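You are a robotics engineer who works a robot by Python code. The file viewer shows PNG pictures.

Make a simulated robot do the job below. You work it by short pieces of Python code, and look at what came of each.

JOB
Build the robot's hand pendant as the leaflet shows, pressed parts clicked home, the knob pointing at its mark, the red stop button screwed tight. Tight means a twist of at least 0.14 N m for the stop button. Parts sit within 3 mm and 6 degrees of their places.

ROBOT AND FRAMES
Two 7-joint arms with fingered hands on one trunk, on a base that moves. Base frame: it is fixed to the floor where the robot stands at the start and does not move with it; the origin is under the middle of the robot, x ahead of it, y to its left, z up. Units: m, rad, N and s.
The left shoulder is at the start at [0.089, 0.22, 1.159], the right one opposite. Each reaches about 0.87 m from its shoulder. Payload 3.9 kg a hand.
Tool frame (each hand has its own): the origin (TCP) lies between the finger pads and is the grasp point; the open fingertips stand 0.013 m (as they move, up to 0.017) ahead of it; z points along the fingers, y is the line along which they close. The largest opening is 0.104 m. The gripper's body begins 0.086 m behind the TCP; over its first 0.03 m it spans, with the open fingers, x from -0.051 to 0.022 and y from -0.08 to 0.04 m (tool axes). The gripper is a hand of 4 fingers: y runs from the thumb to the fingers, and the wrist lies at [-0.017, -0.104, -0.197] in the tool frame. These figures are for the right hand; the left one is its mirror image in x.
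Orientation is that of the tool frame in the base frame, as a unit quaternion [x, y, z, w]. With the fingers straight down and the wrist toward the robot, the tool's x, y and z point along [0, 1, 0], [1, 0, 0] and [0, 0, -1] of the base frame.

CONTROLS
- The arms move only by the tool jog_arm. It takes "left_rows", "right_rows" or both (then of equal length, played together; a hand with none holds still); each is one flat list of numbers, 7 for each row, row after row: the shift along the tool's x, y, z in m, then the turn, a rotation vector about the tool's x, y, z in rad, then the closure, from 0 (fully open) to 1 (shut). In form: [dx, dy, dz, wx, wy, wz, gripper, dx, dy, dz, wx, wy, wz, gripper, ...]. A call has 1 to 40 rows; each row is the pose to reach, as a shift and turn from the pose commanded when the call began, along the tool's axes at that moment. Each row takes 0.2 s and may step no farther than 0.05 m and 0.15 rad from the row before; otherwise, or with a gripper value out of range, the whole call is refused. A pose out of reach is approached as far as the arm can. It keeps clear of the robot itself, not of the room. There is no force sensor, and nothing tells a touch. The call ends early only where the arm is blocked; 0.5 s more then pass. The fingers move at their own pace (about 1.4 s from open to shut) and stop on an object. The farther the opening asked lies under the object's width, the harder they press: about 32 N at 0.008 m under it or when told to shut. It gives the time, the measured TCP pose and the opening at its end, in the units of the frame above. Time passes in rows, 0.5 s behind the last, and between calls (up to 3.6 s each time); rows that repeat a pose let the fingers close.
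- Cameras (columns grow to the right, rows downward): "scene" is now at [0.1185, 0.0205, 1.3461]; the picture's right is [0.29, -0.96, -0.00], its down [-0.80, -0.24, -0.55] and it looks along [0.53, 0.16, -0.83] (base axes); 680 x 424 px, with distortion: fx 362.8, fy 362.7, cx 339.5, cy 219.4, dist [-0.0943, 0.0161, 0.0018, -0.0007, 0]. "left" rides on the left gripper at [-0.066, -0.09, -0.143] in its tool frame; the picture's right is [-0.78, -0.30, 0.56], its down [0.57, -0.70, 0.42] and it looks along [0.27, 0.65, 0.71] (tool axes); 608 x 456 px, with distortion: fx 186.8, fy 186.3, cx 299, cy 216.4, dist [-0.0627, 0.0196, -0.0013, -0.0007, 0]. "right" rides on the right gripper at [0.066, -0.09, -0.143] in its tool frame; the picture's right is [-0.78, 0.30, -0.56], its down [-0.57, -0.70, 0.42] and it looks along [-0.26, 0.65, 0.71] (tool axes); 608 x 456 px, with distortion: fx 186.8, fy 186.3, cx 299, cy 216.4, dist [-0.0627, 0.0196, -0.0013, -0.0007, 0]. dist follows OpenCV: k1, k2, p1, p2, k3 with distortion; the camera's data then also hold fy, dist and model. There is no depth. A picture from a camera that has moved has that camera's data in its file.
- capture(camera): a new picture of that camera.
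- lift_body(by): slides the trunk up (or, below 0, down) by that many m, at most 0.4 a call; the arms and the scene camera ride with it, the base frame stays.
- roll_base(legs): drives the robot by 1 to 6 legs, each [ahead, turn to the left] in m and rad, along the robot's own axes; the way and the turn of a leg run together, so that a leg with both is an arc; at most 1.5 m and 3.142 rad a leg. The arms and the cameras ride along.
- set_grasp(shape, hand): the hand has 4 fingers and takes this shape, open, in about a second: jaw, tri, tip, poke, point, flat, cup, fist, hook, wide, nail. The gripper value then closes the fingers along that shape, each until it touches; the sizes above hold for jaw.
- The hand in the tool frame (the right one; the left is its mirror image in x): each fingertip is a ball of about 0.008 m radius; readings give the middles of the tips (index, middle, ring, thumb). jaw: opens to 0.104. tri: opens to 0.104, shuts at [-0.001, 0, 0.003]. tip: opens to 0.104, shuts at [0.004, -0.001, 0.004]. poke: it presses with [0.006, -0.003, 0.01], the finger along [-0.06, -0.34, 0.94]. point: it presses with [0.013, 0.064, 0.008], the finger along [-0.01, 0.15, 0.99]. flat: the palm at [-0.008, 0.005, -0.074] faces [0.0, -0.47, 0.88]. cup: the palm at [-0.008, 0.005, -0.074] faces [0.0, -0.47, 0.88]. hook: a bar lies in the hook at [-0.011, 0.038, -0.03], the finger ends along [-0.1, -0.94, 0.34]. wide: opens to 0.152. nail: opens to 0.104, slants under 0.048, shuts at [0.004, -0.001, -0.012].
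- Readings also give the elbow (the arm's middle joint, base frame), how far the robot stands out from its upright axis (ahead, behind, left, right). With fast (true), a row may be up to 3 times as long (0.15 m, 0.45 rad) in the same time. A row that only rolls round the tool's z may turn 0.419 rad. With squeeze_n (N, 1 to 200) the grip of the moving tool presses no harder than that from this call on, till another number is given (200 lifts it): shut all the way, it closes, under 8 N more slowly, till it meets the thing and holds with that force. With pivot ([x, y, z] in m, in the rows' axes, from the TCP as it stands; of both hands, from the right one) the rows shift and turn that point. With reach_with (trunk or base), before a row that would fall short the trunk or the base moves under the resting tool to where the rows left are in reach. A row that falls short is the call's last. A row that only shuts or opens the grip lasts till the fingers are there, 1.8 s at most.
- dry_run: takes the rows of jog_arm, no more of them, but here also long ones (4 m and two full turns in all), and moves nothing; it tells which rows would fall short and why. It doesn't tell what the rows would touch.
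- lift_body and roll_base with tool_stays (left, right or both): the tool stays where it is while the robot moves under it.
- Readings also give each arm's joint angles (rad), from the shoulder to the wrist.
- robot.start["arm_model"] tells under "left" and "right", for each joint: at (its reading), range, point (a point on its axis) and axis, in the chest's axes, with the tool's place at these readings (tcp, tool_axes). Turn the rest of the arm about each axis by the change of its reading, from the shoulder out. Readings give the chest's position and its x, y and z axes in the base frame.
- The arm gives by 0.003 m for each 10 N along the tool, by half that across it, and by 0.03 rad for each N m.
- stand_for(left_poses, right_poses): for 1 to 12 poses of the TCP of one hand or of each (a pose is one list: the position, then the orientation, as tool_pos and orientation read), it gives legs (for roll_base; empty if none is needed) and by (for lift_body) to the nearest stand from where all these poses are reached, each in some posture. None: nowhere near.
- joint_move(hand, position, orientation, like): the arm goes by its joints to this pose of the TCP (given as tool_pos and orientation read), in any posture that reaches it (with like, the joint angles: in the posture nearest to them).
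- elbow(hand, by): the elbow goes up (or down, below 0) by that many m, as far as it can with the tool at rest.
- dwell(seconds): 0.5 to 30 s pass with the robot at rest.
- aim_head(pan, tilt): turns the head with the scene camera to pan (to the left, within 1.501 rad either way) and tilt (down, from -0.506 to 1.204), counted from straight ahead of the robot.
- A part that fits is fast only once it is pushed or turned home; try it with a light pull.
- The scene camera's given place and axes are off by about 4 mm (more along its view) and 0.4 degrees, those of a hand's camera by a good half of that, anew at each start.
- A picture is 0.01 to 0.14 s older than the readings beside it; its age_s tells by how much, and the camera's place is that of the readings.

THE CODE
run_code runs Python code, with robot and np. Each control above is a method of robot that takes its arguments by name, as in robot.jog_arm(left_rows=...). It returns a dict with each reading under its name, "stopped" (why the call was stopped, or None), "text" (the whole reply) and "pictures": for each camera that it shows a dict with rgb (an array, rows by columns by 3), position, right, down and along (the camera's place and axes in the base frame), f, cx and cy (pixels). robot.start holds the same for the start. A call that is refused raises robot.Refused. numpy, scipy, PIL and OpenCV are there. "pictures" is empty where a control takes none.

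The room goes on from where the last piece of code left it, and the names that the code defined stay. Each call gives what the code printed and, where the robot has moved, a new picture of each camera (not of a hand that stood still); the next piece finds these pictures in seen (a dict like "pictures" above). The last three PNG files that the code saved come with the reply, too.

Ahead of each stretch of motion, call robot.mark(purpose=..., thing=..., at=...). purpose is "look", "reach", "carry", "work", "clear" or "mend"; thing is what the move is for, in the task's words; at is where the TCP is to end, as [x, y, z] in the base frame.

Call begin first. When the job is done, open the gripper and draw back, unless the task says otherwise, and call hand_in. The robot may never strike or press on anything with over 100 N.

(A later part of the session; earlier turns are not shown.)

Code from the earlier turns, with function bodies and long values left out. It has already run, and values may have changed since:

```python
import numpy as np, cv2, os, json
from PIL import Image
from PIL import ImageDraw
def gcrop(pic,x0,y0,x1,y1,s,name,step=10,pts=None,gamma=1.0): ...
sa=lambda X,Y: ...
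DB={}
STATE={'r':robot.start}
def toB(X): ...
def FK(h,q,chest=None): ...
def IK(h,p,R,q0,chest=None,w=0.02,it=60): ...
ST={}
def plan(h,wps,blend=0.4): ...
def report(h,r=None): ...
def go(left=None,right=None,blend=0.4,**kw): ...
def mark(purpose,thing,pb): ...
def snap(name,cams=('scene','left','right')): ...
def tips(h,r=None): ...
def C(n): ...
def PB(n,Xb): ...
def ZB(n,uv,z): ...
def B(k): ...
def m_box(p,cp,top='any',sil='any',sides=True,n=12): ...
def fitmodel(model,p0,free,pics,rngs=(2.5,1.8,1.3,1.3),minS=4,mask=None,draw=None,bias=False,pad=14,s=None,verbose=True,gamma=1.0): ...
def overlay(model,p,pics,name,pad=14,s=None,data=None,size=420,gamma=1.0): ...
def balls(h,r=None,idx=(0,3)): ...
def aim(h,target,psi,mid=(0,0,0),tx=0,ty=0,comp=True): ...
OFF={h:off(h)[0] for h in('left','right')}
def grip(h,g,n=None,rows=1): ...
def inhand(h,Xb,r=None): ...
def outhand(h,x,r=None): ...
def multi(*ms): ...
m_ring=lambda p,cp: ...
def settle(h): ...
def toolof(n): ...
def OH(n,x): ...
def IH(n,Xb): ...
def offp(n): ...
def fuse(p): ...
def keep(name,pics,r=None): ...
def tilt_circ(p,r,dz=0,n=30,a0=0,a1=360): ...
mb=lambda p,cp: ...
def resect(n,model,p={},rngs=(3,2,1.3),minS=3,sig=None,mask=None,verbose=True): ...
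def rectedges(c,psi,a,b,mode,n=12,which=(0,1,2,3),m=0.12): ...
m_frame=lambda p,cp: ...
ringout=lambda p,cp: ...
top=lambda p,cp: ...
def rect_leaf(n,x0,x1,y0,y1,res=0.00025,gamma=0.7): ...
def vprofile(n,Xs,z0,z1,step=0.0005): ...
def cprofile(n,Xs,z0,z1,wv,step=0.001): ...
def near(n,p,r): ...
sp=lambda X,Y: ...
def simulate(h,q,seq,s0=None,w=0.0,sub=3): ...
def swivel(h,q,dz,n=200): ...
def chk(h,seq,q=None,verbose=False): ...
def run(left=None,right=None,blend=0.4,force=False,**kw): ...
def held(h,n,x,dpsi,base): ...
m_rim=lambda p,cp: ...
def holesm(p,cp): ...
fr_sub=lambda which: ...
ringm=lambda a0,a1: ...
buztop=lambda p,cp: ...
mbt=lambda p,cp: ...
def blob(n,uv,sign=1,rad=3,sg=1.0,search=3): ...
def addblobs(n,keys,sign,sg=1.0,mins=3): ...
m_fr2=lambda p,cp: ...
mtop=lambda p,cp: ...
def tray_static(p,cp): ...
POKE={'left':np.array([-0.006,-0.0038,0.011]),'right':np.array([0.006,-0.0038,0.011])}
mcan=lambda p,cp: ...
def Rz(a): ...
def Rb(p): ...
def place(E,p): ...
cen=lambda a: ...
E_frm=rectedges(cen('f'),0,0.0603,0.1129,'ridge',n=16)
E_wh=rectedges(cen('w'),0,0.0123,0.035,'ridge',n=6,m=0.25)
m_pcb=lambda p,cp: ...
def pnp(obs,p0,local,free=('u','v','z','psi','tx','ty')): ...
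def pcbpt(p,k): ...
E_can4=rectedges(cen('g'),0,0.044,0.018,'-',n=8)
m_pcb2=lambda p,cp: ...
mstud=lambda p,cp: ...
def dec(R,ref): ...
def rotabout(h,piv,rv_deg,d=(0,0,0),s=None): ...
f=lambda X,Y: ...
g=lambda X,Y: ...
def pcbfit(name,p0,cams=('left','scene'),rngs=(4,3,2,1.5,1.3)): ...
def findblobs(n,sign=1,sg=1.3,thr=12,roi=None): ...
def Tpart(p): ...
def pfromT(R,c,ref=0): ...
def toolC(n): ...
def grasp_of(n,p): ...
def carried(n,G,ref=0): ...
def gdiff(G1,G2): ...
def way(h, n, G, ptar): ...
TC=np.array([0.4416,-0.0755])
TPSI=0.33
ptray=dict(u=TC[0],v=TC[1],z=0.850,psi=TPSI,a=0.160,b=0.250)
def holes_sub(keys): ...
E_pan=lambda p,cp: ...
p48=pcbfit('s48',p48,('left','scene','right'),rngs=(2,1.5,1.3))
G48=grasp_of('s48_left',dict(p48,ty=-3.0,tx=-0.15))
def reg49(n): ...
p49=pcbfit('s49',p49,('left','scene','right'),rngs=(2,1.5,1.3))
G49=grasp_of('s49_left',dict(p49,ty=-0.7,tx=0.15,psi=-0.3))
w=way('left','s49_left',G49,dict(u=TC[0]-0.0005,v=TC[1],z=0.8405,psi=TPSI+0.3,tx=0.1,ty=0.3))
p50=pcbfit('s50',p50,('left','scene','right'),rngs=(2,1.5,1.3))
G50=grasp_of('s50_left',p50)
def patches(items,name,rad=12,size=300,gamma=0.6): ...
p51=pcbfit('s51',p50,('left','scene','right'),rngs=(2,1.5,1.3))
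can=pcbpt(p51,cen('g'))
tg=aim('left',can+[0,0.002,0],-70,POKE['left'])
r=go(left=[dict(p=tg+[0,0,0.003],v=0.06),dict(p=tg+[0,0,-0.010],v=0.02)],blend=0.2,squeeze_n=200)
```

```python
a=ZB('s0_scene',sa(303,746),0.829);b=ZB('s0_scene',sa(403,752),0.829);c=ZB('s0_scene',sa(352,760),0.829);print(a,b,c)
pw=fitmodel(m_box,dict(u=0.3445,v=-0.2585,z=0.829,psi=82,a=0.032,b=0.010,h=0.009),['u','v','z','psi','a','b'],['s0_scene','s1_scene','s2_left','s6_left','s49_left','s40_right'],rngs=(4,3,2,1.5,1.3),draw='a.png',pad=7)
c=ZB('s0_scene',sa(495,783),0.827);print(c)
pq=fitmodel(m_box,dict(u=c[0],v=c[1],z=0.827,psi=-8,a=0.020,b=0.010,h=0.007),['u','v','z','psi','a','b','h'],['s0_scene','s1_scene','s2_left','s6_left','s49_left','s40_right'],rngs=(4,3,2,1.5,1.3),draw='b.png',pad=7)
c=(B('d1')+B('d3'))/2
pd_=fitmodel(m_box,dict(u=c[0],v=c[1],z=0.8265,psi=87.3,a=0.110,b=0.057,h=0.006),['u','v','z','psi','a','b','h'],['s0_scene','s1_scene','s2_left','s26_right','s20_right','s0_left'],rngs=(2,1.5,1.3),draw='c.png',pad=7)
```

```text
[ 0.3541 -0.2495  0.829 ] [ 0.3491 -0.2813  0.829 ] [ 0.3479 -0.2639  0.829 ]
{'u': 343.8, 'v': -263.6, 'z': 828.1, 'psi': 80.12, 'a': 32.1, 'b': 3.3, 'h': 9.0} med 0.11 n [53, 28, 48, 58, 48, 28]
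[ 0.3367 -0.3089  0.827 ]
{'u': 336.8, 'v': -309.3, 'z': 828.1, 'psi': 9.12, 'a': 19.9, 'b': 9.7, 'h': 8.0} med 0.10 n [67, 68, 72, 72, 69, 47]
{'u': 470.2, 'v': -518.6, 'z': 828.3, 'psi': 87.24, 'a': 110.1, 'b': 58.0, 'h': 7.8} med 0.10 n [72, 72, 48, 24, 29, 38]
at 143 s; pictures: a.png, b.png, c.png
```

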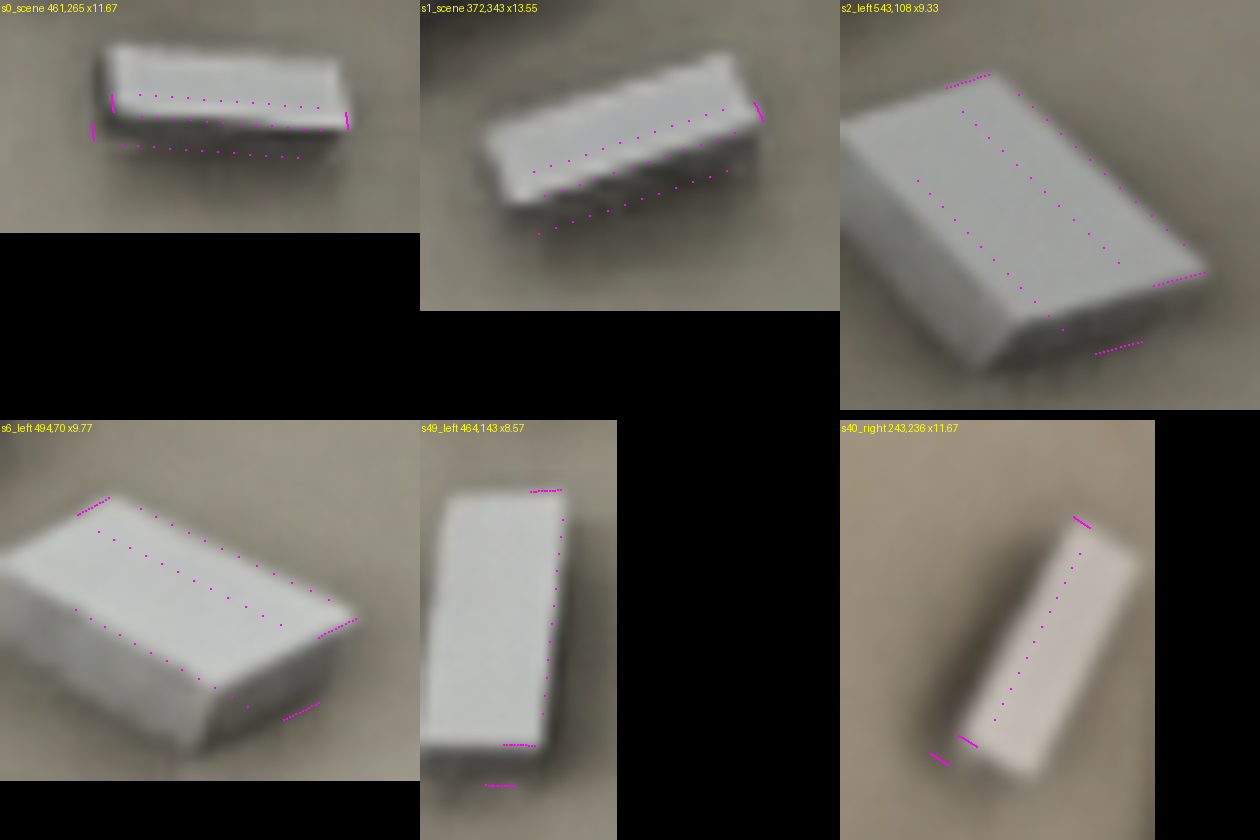

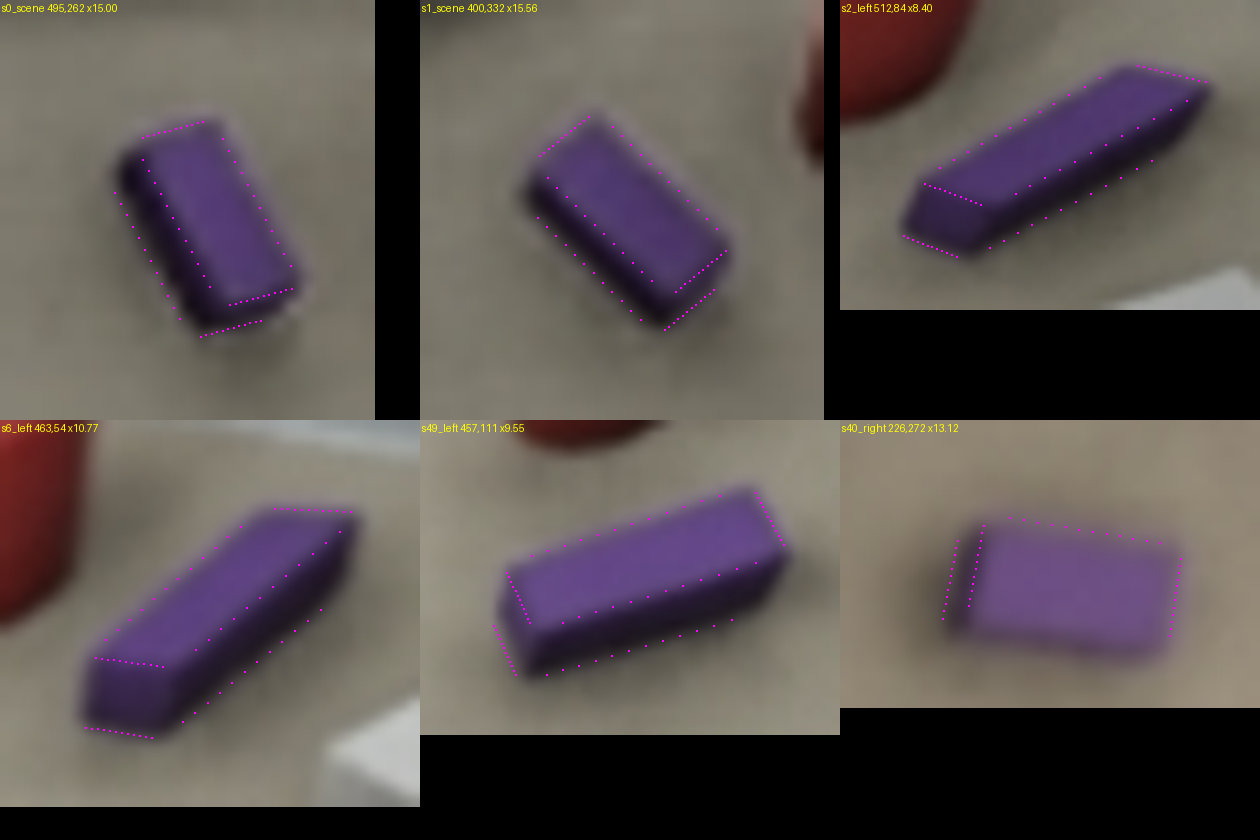

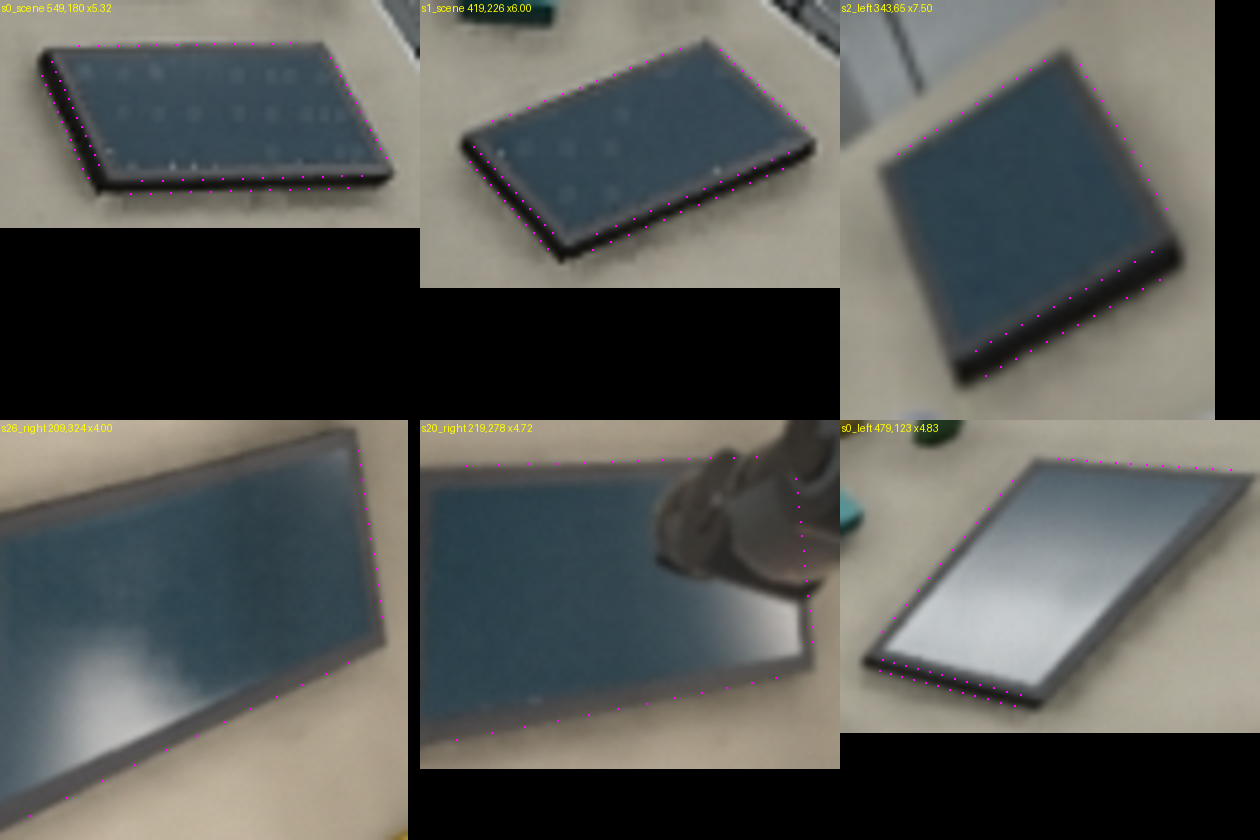

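```python
mtopw=lambda p,cp:rectedges([p['u'],p['v'],p['z']],p['psi'],p['a'],p['b'],'-',n=10,m=0.2)
pw=fitmodel(mtopw,dict(pw,u=0.3472,v=-0.264,b=0.010,h=0.008),['u','v','z','psi','a','b'],['s0_scene','s1_scene','s2_left','s6_left','s49_left','s40_right'])
def simtrunk(h,dz,q=None):
    r0=STATE['r'];q=np.array(r0[h+'_joint angles']) if q is None else q;P,R,_,_=FK(h,q);ch=np.array(r0['chest position'])
    for t in np.linspace(0,1,7):q,e,er,pts=IK(h,P,R,q,ch+[0,0,dz*t],w=0,it=4)
    print(h,np.round(q,2),'%.3f'%e,np.round(toB(pts[3]),3));return q
wl=[dict(z=0.90,v=0.12),dict(p=[0.53,0.08,0.93],psi=-70)]
o=simulate('left',np.array(STATE['r']['left_joint angles']),plan('left',wl));simtrunk('left',-0.18,o[-1][0]);simtrunk('right',-0.18)
mark('clear','board',[0.53,0.08,0.93])
r=run(left=wl)
```

```text
{'u': 347.2, 'v': -264.1, 'z': 828.2, 'psi': 80.14, 'a': 32.2, 'b': 10.1, 'h': 8.0} med 0.10 n [40, 40, 40, 40, 40, 40]
left [-0.07  1.22 -0.07  2.27  1.35 -1.05 -0.22] 0.000 [0.258 0.43  1.105]
right [ 0.46  1.11 -0.52  2.18  1.71 -1.32 -0.87] 0.000 [ 0.01  -0.503  1.099]
left t 145.3 tcp [0.53   0.08   0.9321] psi -70.3 off mm [0.  0.  2.1] deg [ 0.23 -0.12 -0.29] gap 0.0 stopped None
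at 145 s; pictures: scene, left
```

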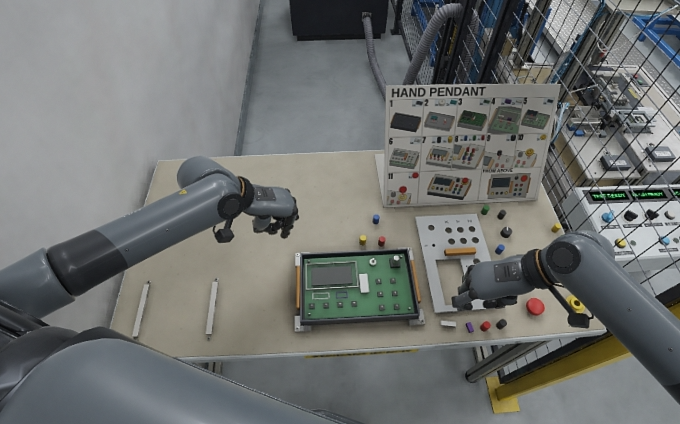

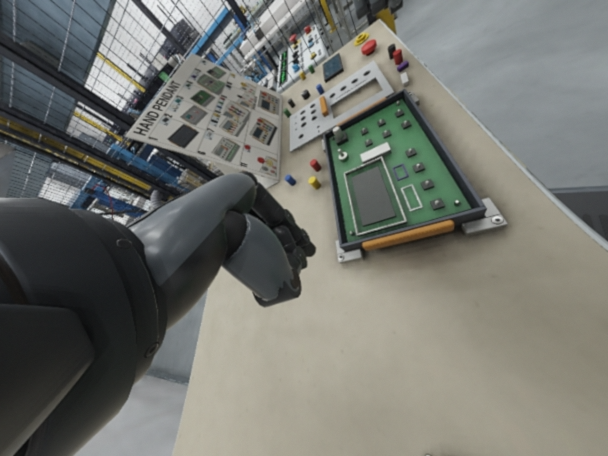

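```python
snap('s53')
q0=np.array(STATE['r']['left_joint angles']);print(toB(STATE['r']['left_elbow']))
best=None
for dz in(-0.04,-0.06,-0.08):
    q=simtrunk('left',-0.18,swivel('left',q0,dz));el=toB(FK('left',q,np.array(STATE['r']['chest position'])-[0,0,0.18])[2][3])
    if best is None and el[1]<0.375:best=dz
print(best)
if best:
    mark('reach','white connector',ST['right'][:3])
    r=robot.elbow(hand='left',by=best);STATE['r']=r;print(toB(r['left_elbow']))
    r=robot.lift_body(by=-0.18,tool_stays='both');STATE['r']=r;print(r['stopped'],r['chest position'],toB(r['left_elbow']),toB(r['right_elbow']),r['left_joint angles'])
    for h in ST:report(h)
    snap('s54')
```

```text
[0.2432 0.3977 1.2188]
left [-0.07  0.94  0.02  2.27  1.22 -1.3  -0.29] 0.000 [0.244 0.396 1.038]
left [-0.06  0.82  0.06  2.27  1.16 -1.41 -0.33] 0.000 [0.239 0.374 1.011]
left [-0.03  0.64  0.1   2.26  1.06 -1.55 -0.39] 0.000 [0.232 0.336 0.978]
-0.06
[0.2001 0.3501 1.1582]
None [-0.0002, -0.0006, 1.2106] [0.2403 0.3691 1.0076] [ 0.0106 -0.5034  1.1035] [-0.052, 0.798, 0.059, 2.265, 1.145, -1.419, -0.337]
left t 149.4 tcp [0.5297 0.0805 0.9346] psi -70.3 off mm [-0.3  0.5  4.6] deg [ 0.23 -0.12 -0.29] gap 0.0 stopped None
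right t 149.4 tcp [ 0.349  -0.2902  0.929 ] psi 80.0 off mm [-1.  -0.2  4. ] deg [ 0.3  -0.2  -0.04] gap 0.0208 stopped None
at 149 s; pictures: scene
```

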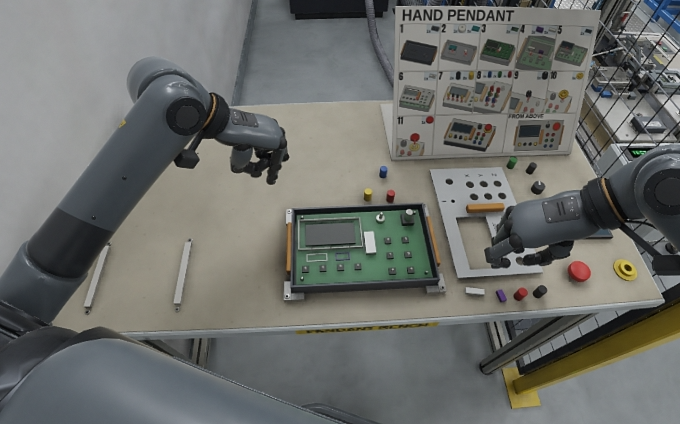

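```python
PAN8=['p_f1','p_f2','p_f3','p_n1','p_n2','p_n3','p_stop','p_knob']
resect('s54_scene',holes_sub(PAN8),rngs=(2,1.5,1.3));resect('s53_scene',holes_sub(PAN8),rngs=(2,1.5,1.3));resect('s54_left',holesm,rngs=(2,1.5,1.3),minS=2)
m_pcb3=lambda p,cp:place(E_frm+E_can4+E_wh,p)
pB=fitmodel(m_pcb3,dict(u=0.4415,v=-0.0751,z=0.8398,psi=0.35,tx=0,ty=0),['u','v','z','psi'],['s54_scene','s53_scene','s54_left','s52_left'])
for a in 'wqf':print(a,pcbpt(pB,cen(a)))
mwh=lambda p,cp:rectedges([p['u'],p['v'],p['z']],p['psi'],p['a'],p['b'],p['_m'],n=8,m=0.2)
c=pcbpt(pB,cen('w'));sw_=fitmodel(mwh,dict(u=c[0],v=c[1],z=c[2],psi=0.35,a=0.0123,b=0.035,_m='ridge'),['u','v','z','a','b'],['s54_scene','s54_left','s52_left'])
c=pcbpt(pB,cen('q'));sq_=fitmodel(mwh,dict(u=c[0],v=c[1],z=sw_['z'],psi=0.35,a=0.0123,b=0.0227,_m='valley'),['u','v','a','b'],['s54_scene','s54_left','s52_left','s50_left'],minS=1,draw='b.png')
r=robot.set_grasp(shape='tip',hand='right');STATE['r']=r;ST['right'][6]=0
OFF['right']=np.array([-0.0006,-0.0002,0.003])
def tipmid(h,width):
    sx=1 if h=='right' else -1;ix=0.0072+0.03*(width-0.01);ix=float(np.interp(width,[0.012,0.02,0.032,0.058],[0.0076,0.0078,0.0084,0.0102]))
    return np.array([sx*ix/2,-0.0007,0.0036]),sx*np.degrees(np.arctan2(ix,width+0.013))
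mid,sk=tipmid('right',0.032)
tg=aim('right',[pw['u'],pw['v'],0.8292],pw['psi']-sk,mid)
mark('reach','white connector',tg)
r=run(right=[dict(p=tg+[0,0,0.045],psi=pw['psi']-sk,g=0.625,t=0.9),dict(p=tg+[0,0,0.012],v=0.08)]);print(tips('right')[[0,3]],np.array(r['right_fingertips'])*1e3);snap('s55',('right','scene'))
pw2=fitmodel(mtopw,pw,['u','v','psi'],['s55_right'])
overlay(multi((m_box,pw),(balls('right'),{})),{},['s55_right','s55_scene'],'a.png',pad=10,size=450,gamma=0.7)
```

```text
resect s54_scene [-0.  -0.1 -0.   0.2 -0.   0.1] n 128 med 0.10
resect s53_scene [ 0.1 -0.1  0.1  0.4  0.3  0.2] n 128 med 0.10
resect s54_left [ 0.2  0.  -0.5  1.1  1.4 -0.9] n 192 med 0.20
{'u': 441.3, 'v': -74.5, 'z': 841.1, 'psi': 0.45, 'tx': 0.0, 'ty': 0.0} med 0.20 n [120, 120, 120, 94]
w [0.4185 0.0056 0.8422]
q [ 0.4189 -0.0393  0.8415]
f [ 0.4648 -0.0192  0.8472]
{'u': 418.4, 'v': 5.5, 'z': 843.1, 'psi': 0.35, 'a': 12.8, 'b': 34.8} med 0.20 n [32, 32, 32]
{'u': 417.4, 'v': -39.7, 'z': 843.1, 'psi': 0.35, 'a': 12.6, 'b': 22.4} med 0.20 n [32, 31, 23, 19]
right t 152.6 tcp [ 0.3517 -0.264   0.8439] psi 69.9 off mm [-0.3  0.7  2.1] deg [ 0.28 -0.23  0.3 ] gap 0.0393 stopped None
[[ 0.3522 -0.2367  0.8398]
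 [ 0.3429 -0.2901  0.841 ]] [[  9.   25.8   4.2]
 [-11.2  -2.6 -44.9]
 [-30.1  -7.4 -54.6]
 [ -0.7 -27.5   2.7]]
{'u': 347.2, 'v': -264.1, 'z': 828.2, 'psi': 80.18, 'a': 32.2, 'b': 10.1, 'h': 8.0} med 0.11 n [38]
at 153 s; pictures: scene, right, b.png, a.png
```

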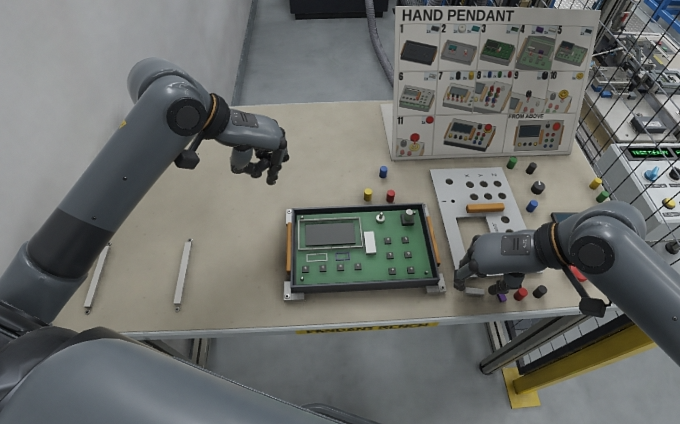

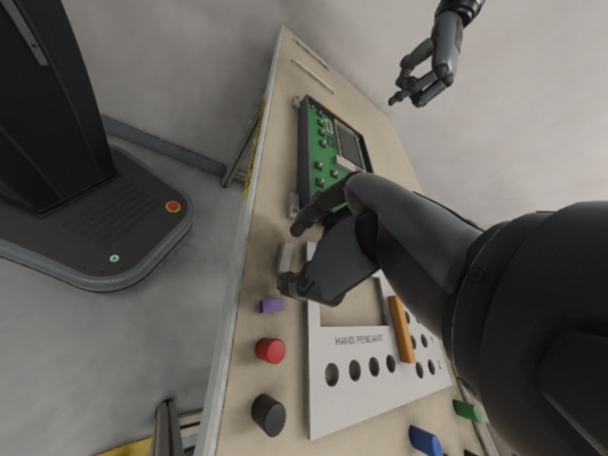

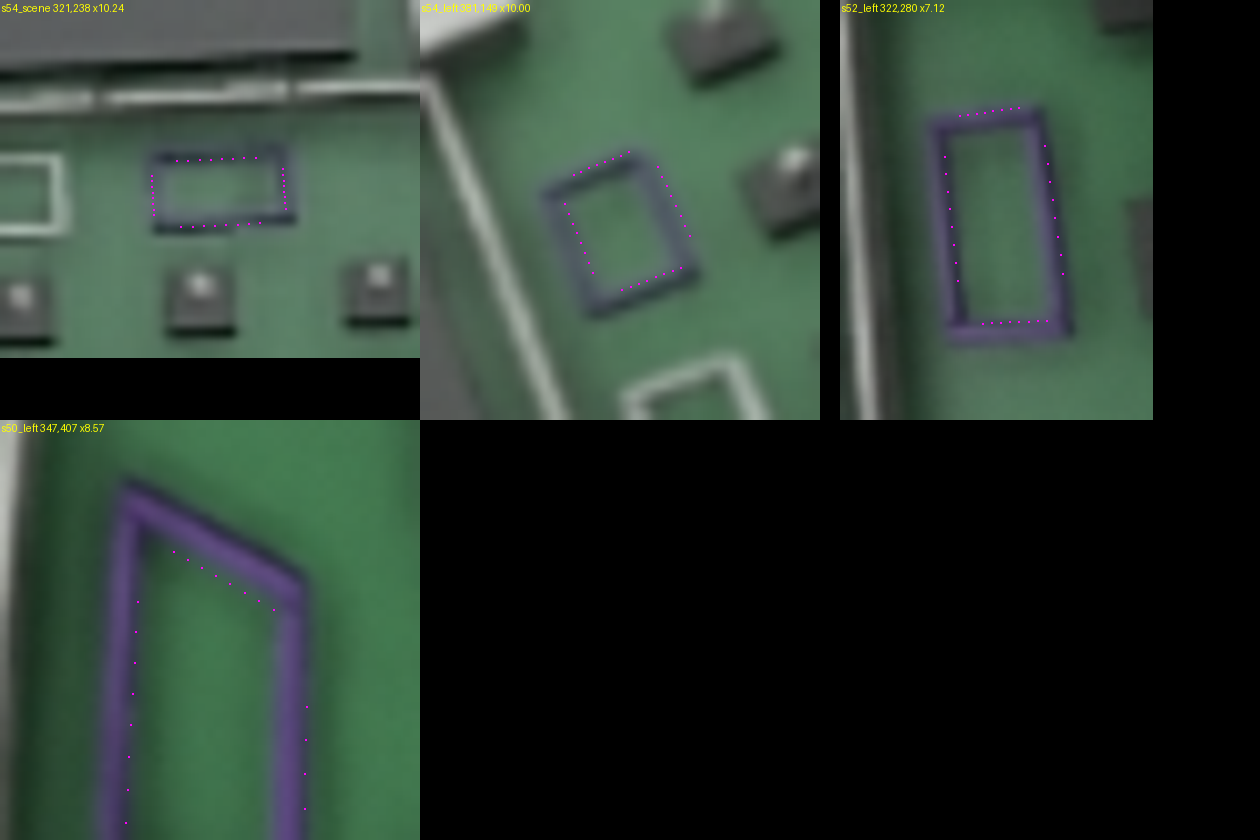

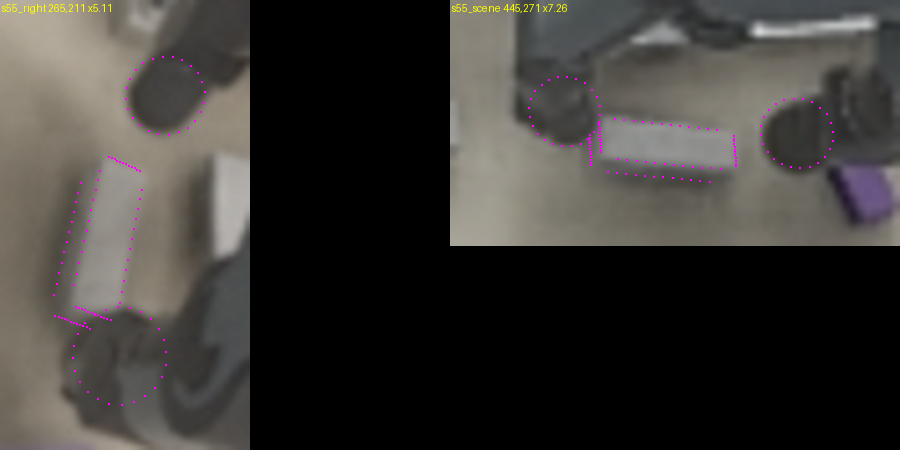

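```python
p,R=toolof('s55_right');p=toB(p);print(p)
T=tips('right')[[0,3]];m=T.mean(0)+(p-toB(STATE['r']['right_tool_pos']))
d=np.array([pw['u']-m[0],pw['v']-m[1],0.8323-p[2]]);print(d)
mark('reach','white connector',ST['right'][:3]+d)
r=go(right=[dict(d=d,tx=-1.5,v=0.03)],blend=0.2);print(tips('right')[[0,3]])
r=grip('right',1.0,5,rows=5);print(tips('right')[[0,3]]);snap('s56',('right','scene'))
pw2=fitmodel(mtopw,pw,['u','v','psi'],['s56_right'])
overlay(multi((m_box,pw),(balls('right'),{})),{},['s56_right','s56_scene'],'a.png',pad=10,size=450,gamma=0.7)
```

```text
[ 0.3515 -0.2637  0.8443]
[-0.0001 -0.001  -0.012 ]
right t 153.6 tcp [ 0.3515 -0.2661  0.8333] psi 69.9 off mm [-0.3 -0.4  3.5] deg [ 0.05 -0.16  0.3 ] gap 0.0387 stopped None
[[ 0.352  -0.2387  0.8298]
 [ 0.3428 -0.2921  0.8298]]
right t 155.6 tcp [ 0.3509 -0.2659  0.8343] psi 69.9 off mm [-1.  -0.2  4.5] deg [-0.08  0.14  0.3 ] gap 0.0265 stopped None
[[  8.3  17.8   3.9]
 [-11.1  -3.3 -54.7]
 [-29.9  -5.2 -61.7]
 [ -1.4 -25.1   2.9]]
[[ 0.3492 -0.2462  0.8308]
 [ 0.3436 -0.2898  0.8308]]
{'u': 347.0, 'v': -263.8, 'z': 828.2, 'psi': 80.13, 'a': 32.2, 'b': 10.1, 'h': 8.0} med 0.12 n [21]
at 156 s; pictures: scene, right, a.png
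```

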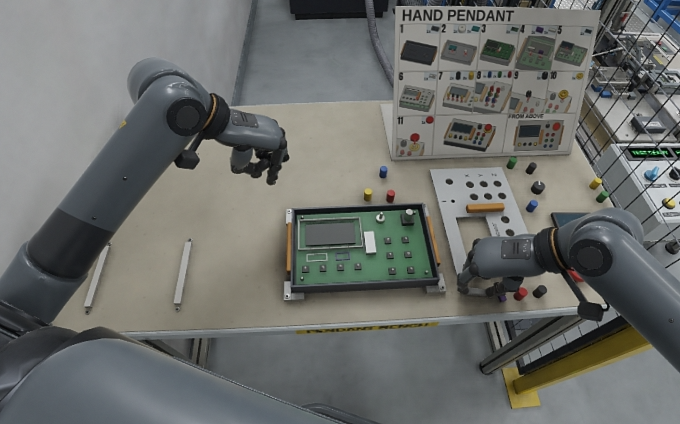

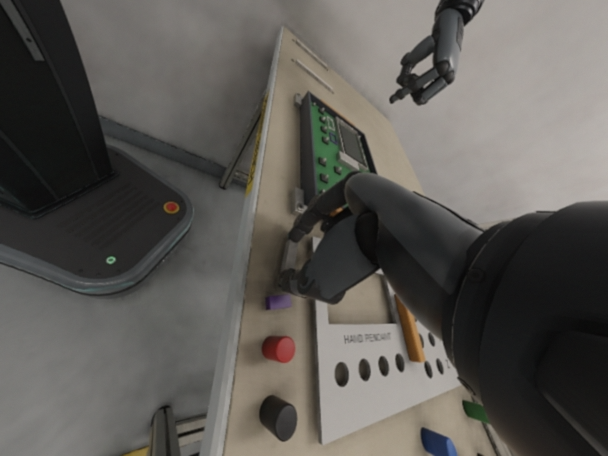

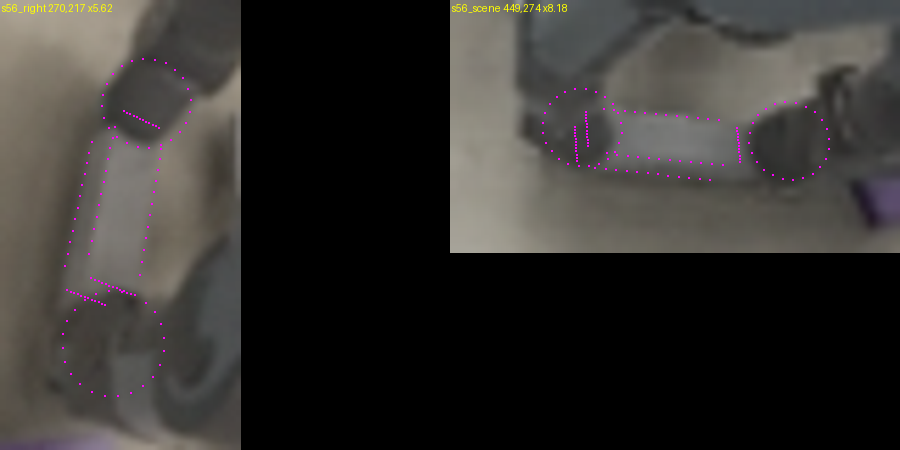

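```python
import inspect
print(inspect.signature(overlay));print(pw,pq,pd_)
snap('s57',['scene','right'])
X=np.array([pw['u'],pw['v'],pw['z']])
for n in['s57_scene','s57_right']:
    uv=PB(n,X)[0];print(n,uv)
uv=PB('s57_right',X)[0].astype(int);gcrop(C('s57_right'),uv[0]-50,uv[1]-45,uv[0]+50,uv[1]+45,9,'a.png')
uv=PB('s57_scene',X)[0].astype(int);gcrop(C('s57_scene'),max(0,uv[0]-50),uv[1]-45,uv[0]+50,min(424,uv[1]+45),9,'b.png')
Image.fromarray(C('s57_scene')['rgb']).resize((1360,848),Image.BICUBIC).save('c.png')
```

```text
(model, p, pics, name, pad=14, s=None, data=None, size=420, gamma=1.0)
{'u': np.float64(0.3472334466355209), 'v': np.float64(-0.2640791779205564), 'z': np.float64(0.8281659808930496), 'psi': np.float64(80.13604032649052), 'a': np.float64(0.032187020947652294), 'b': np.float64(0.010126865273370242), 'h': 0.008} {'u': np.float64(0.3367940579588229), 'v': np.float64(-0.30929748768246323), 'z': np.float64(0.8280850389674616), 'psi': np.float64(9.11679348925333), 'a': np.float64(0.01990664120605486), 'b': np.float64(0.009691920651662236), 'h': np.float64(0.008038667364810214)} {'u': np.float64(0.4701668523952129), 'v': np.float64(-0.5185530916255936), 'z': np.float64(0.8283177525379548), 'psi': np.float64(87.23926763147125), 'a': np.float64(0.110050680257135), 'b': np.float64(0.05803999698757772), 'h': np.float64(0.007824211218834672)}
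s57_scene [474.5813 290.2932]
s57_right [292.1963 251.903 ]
at 156 s; pictures: a.png, b.png, c.png
```

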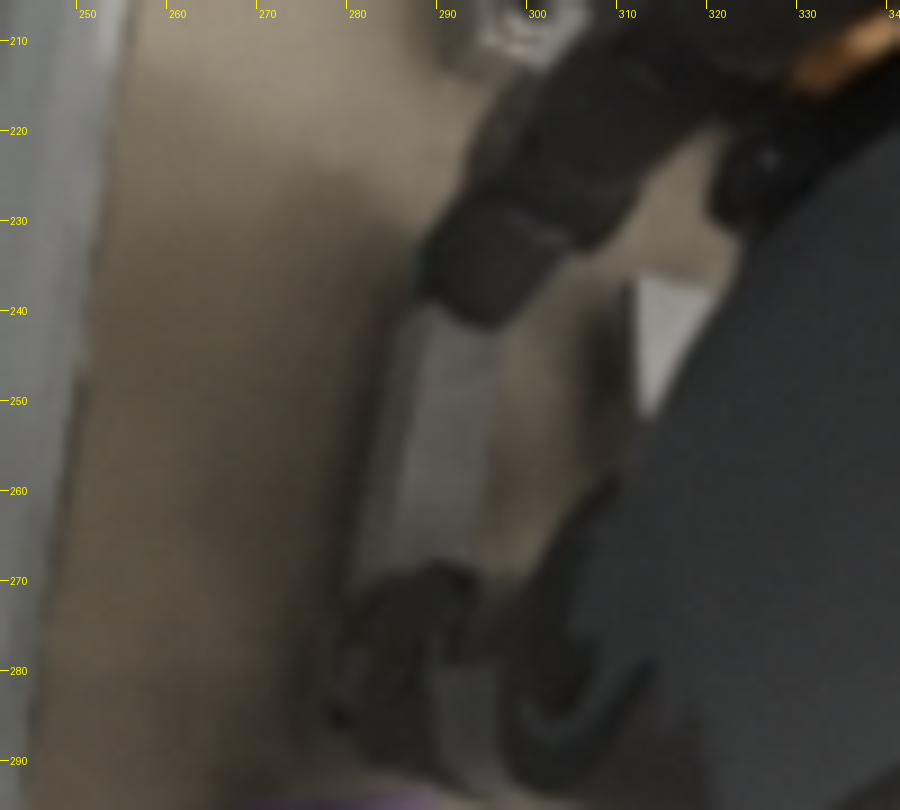

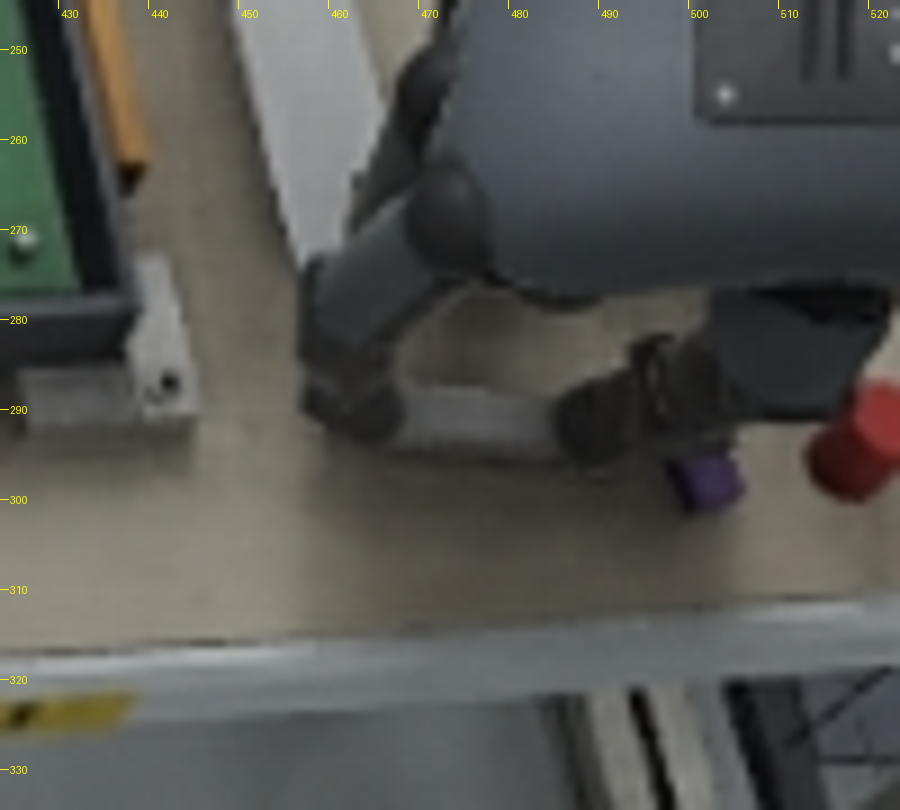

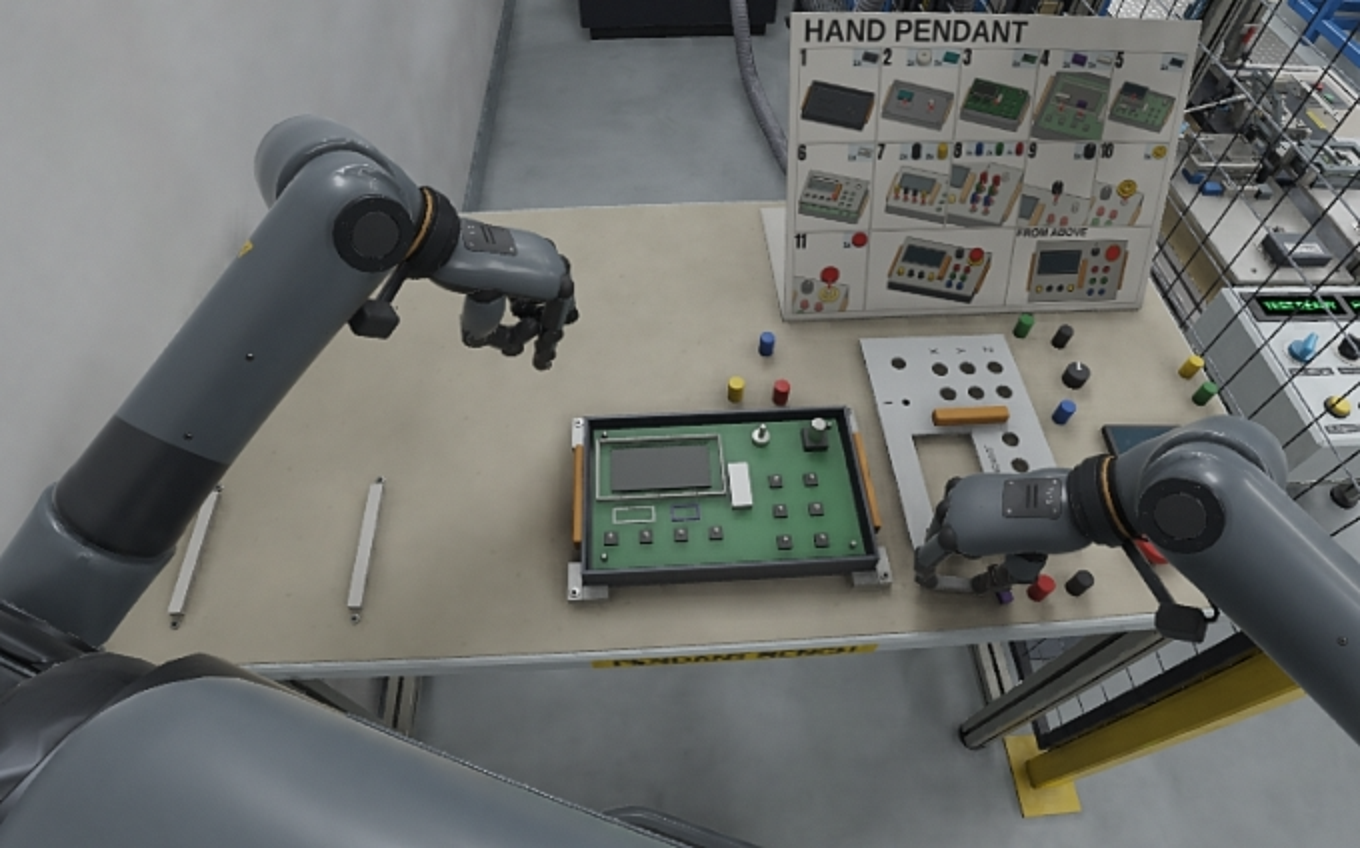

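```python
s=ST['right']
mark('carry','white connector',[0.4185,0.0055,0.85])
r=run(right=[dict(z=s[2]+0.012,v=0.03),dict(z=s[2]+0.04,v=0.06)])
print(np.array(r['right_fingertips'])*1e3)
snap('s58',['scene','right'])
X=np.array([pw['u'],pw['v'],pw['z']+0.036])
uv=PB('s58_right',X)[0].astype(int);gcrop(C('s58_right'),uv[0]-50,uv[1]-45,uv[0]+50,uv[1]+45,9,'a.png',gamma=0.7)
uv=PB('s58_scene',X)[0].astype(int);gcrop(C('s58_scene'),max(0,uv[0]-50),uv[1]-45,uv[0]+50,min(424,uv[1]+45),9,'b.png',gamma=0.7)
```

```text
right t 157.4 tcp [ 0.3525 -0.268   0.8711] psi 69.9 off mm [ 0.6 -2.3  1.3] deg [ 0.09 -0.05  0.3 ] gap 0.0263 stopped None
[[  8.3  17.8   3.9]
 [-10.3  -2.2 -55.6]
 [-29.6  -4.9 -62.2]
 [ -1.4 -25.1   2.9]]
at 157 s; pictures: scene, right, a.png, b.png
```

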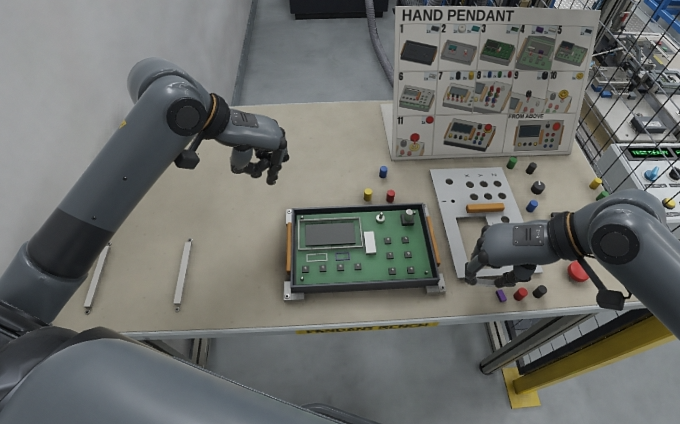

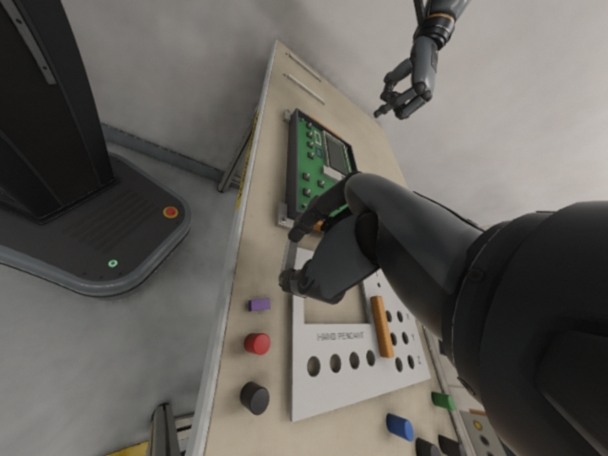

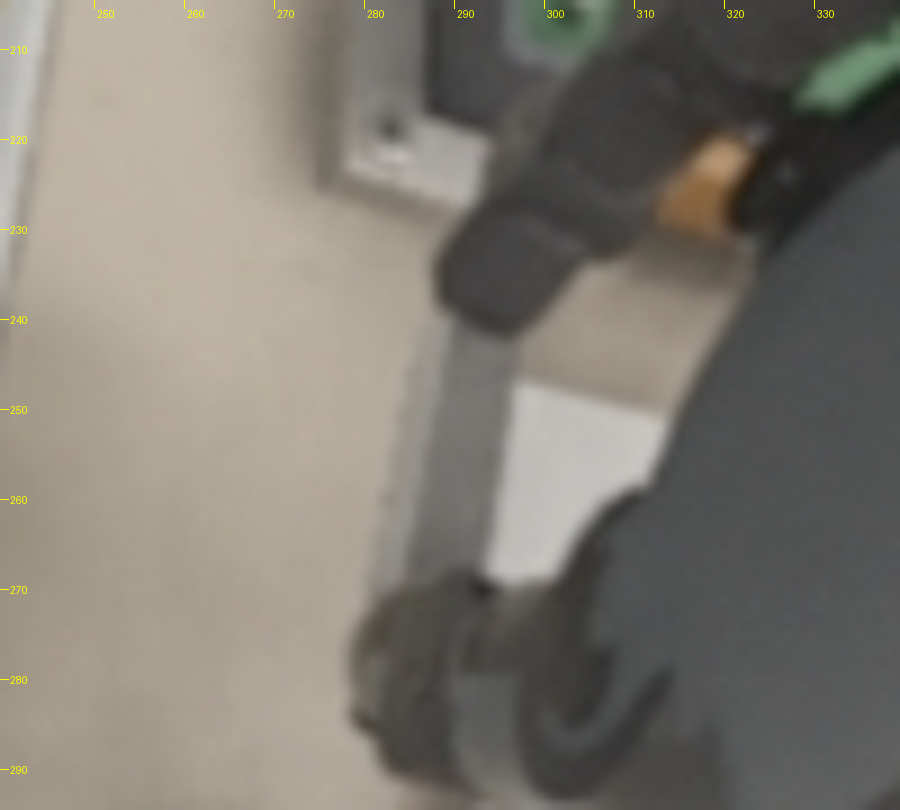

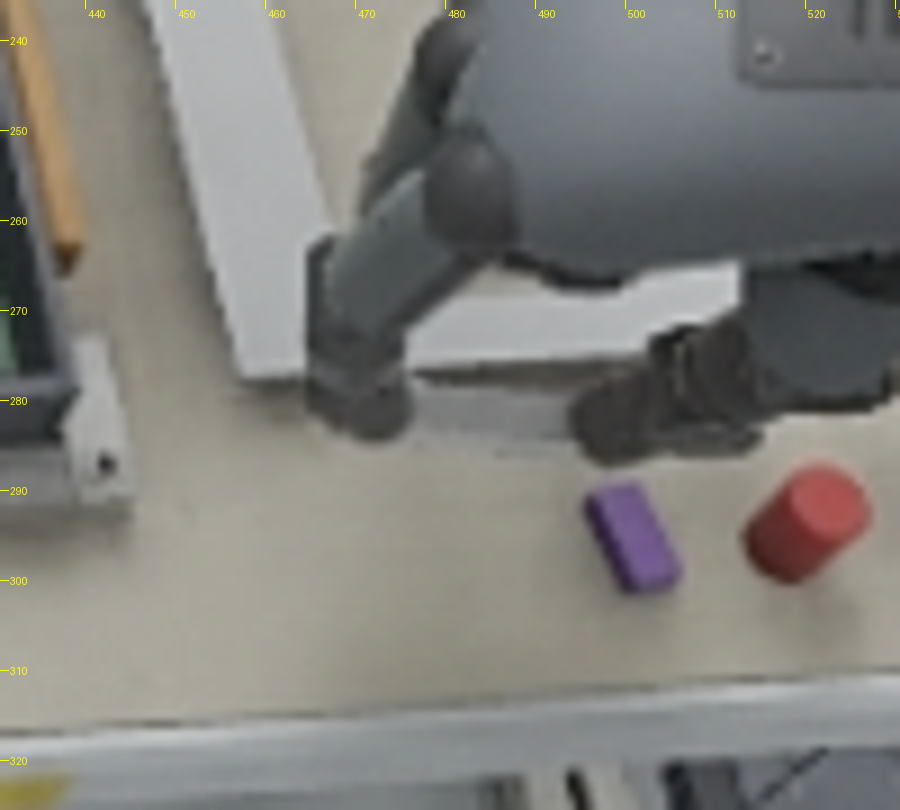

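```python
pw1=dict(pw,u=0.3470,v=-0.2638,psi=80.1,tx=0,ty=0)
pw1=fitmodel(mtopw,pw1,['u','v','psi'],['s57_scene','s57_right']) if False else pw1
Gw=grasp_of('s57_right',pw1);print(Gw[1]*1e3, carried('s58_right',Gw,80))
tw=dict(u=0.4185,v=0.0055,z=0.8483+0.010,psi=90.4,tx=0,ty=0)
w=way('right','s58_right',Gw,tw);print(w,ST['right'])
w['p']=w['p']+np.array([0,-0.001,0])
wps=[dict(p=[0.365,-0.22,0.89],v=0.15),dict(p=w['p']+np.array([-0.003,-0.02,0.022]),psi=w['psi'],tx=w['tx'],ty=w['ty'],v=0.2),dict(p=w['p'],v=0.06)]
print(chk('right',plan('right',wps),verbose=True))
mark('carry','white connector',w['p'])
r=run(right=wps)
snap('s59',['scene','right','left'])
X=np.array([0.4185,0.0055,0.85])
uv=PB('s59_right',X)[0].astype(int);gcrop(C('s59_right'),uv[0]-50,uv[1]-45,uv[0]+50,uv[1]+45,9,'a.png',gamma=0.7)
uv=PB('s59_scene',X)[0].astype(int);gcrop(C('s59_scene'),max(0,uv[0]-50),uv[1]-45,uv[0]+50,min(424,uv[1]+45),9,'b.png',gamma=0.7)
```

```text
[4.1668 0.5262 5.9938] {'u': np.float64(0.34831432946538204), 'v': np.float64(-0.26593357825410163), 'z': np.float64(0.8657370768596305), 'psi': np.float64(80.14647877611895), 'tx': np.float64(0.1924934164987788), 'ty': np.float64(-0.12530688760602343)}
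{'p': array([0.4224, 0.0065, 0.8624]), 'psi': np.float64(79.81482182090176), 'tx': np.float64(-1.275867470825413), 'ty': np.float64(0.05021576912232563)} [ 0.3519 -0.2657  0.8698 69.5625 -1.5     0.      1.    ]
right {'wall': 0.43, 'fence': 0.181, 'elbow_bench': 0.111, 'j6': -1.198, 'lim': 0.288} end q [ 0.76  0.34 -1.09  1.85  1.09 -1.15 -0.38] elbow [ 0.18 -0.36  1.02]
{'wall': 0.43, 'fence': 0.181, 'elbow_bench': 0.111, 'j6': -1.198, 'lim': 0.288}
right t 160.1 tcp [0.4212 0.0059 0.867 ] psi 79.8 off mm [-1.2  0.5  4.6] deg [ 0.42 -0.18  0.03] gap 0.0263 stopped None
at 160 s; pictures: scene, right, a.png, b.png
```

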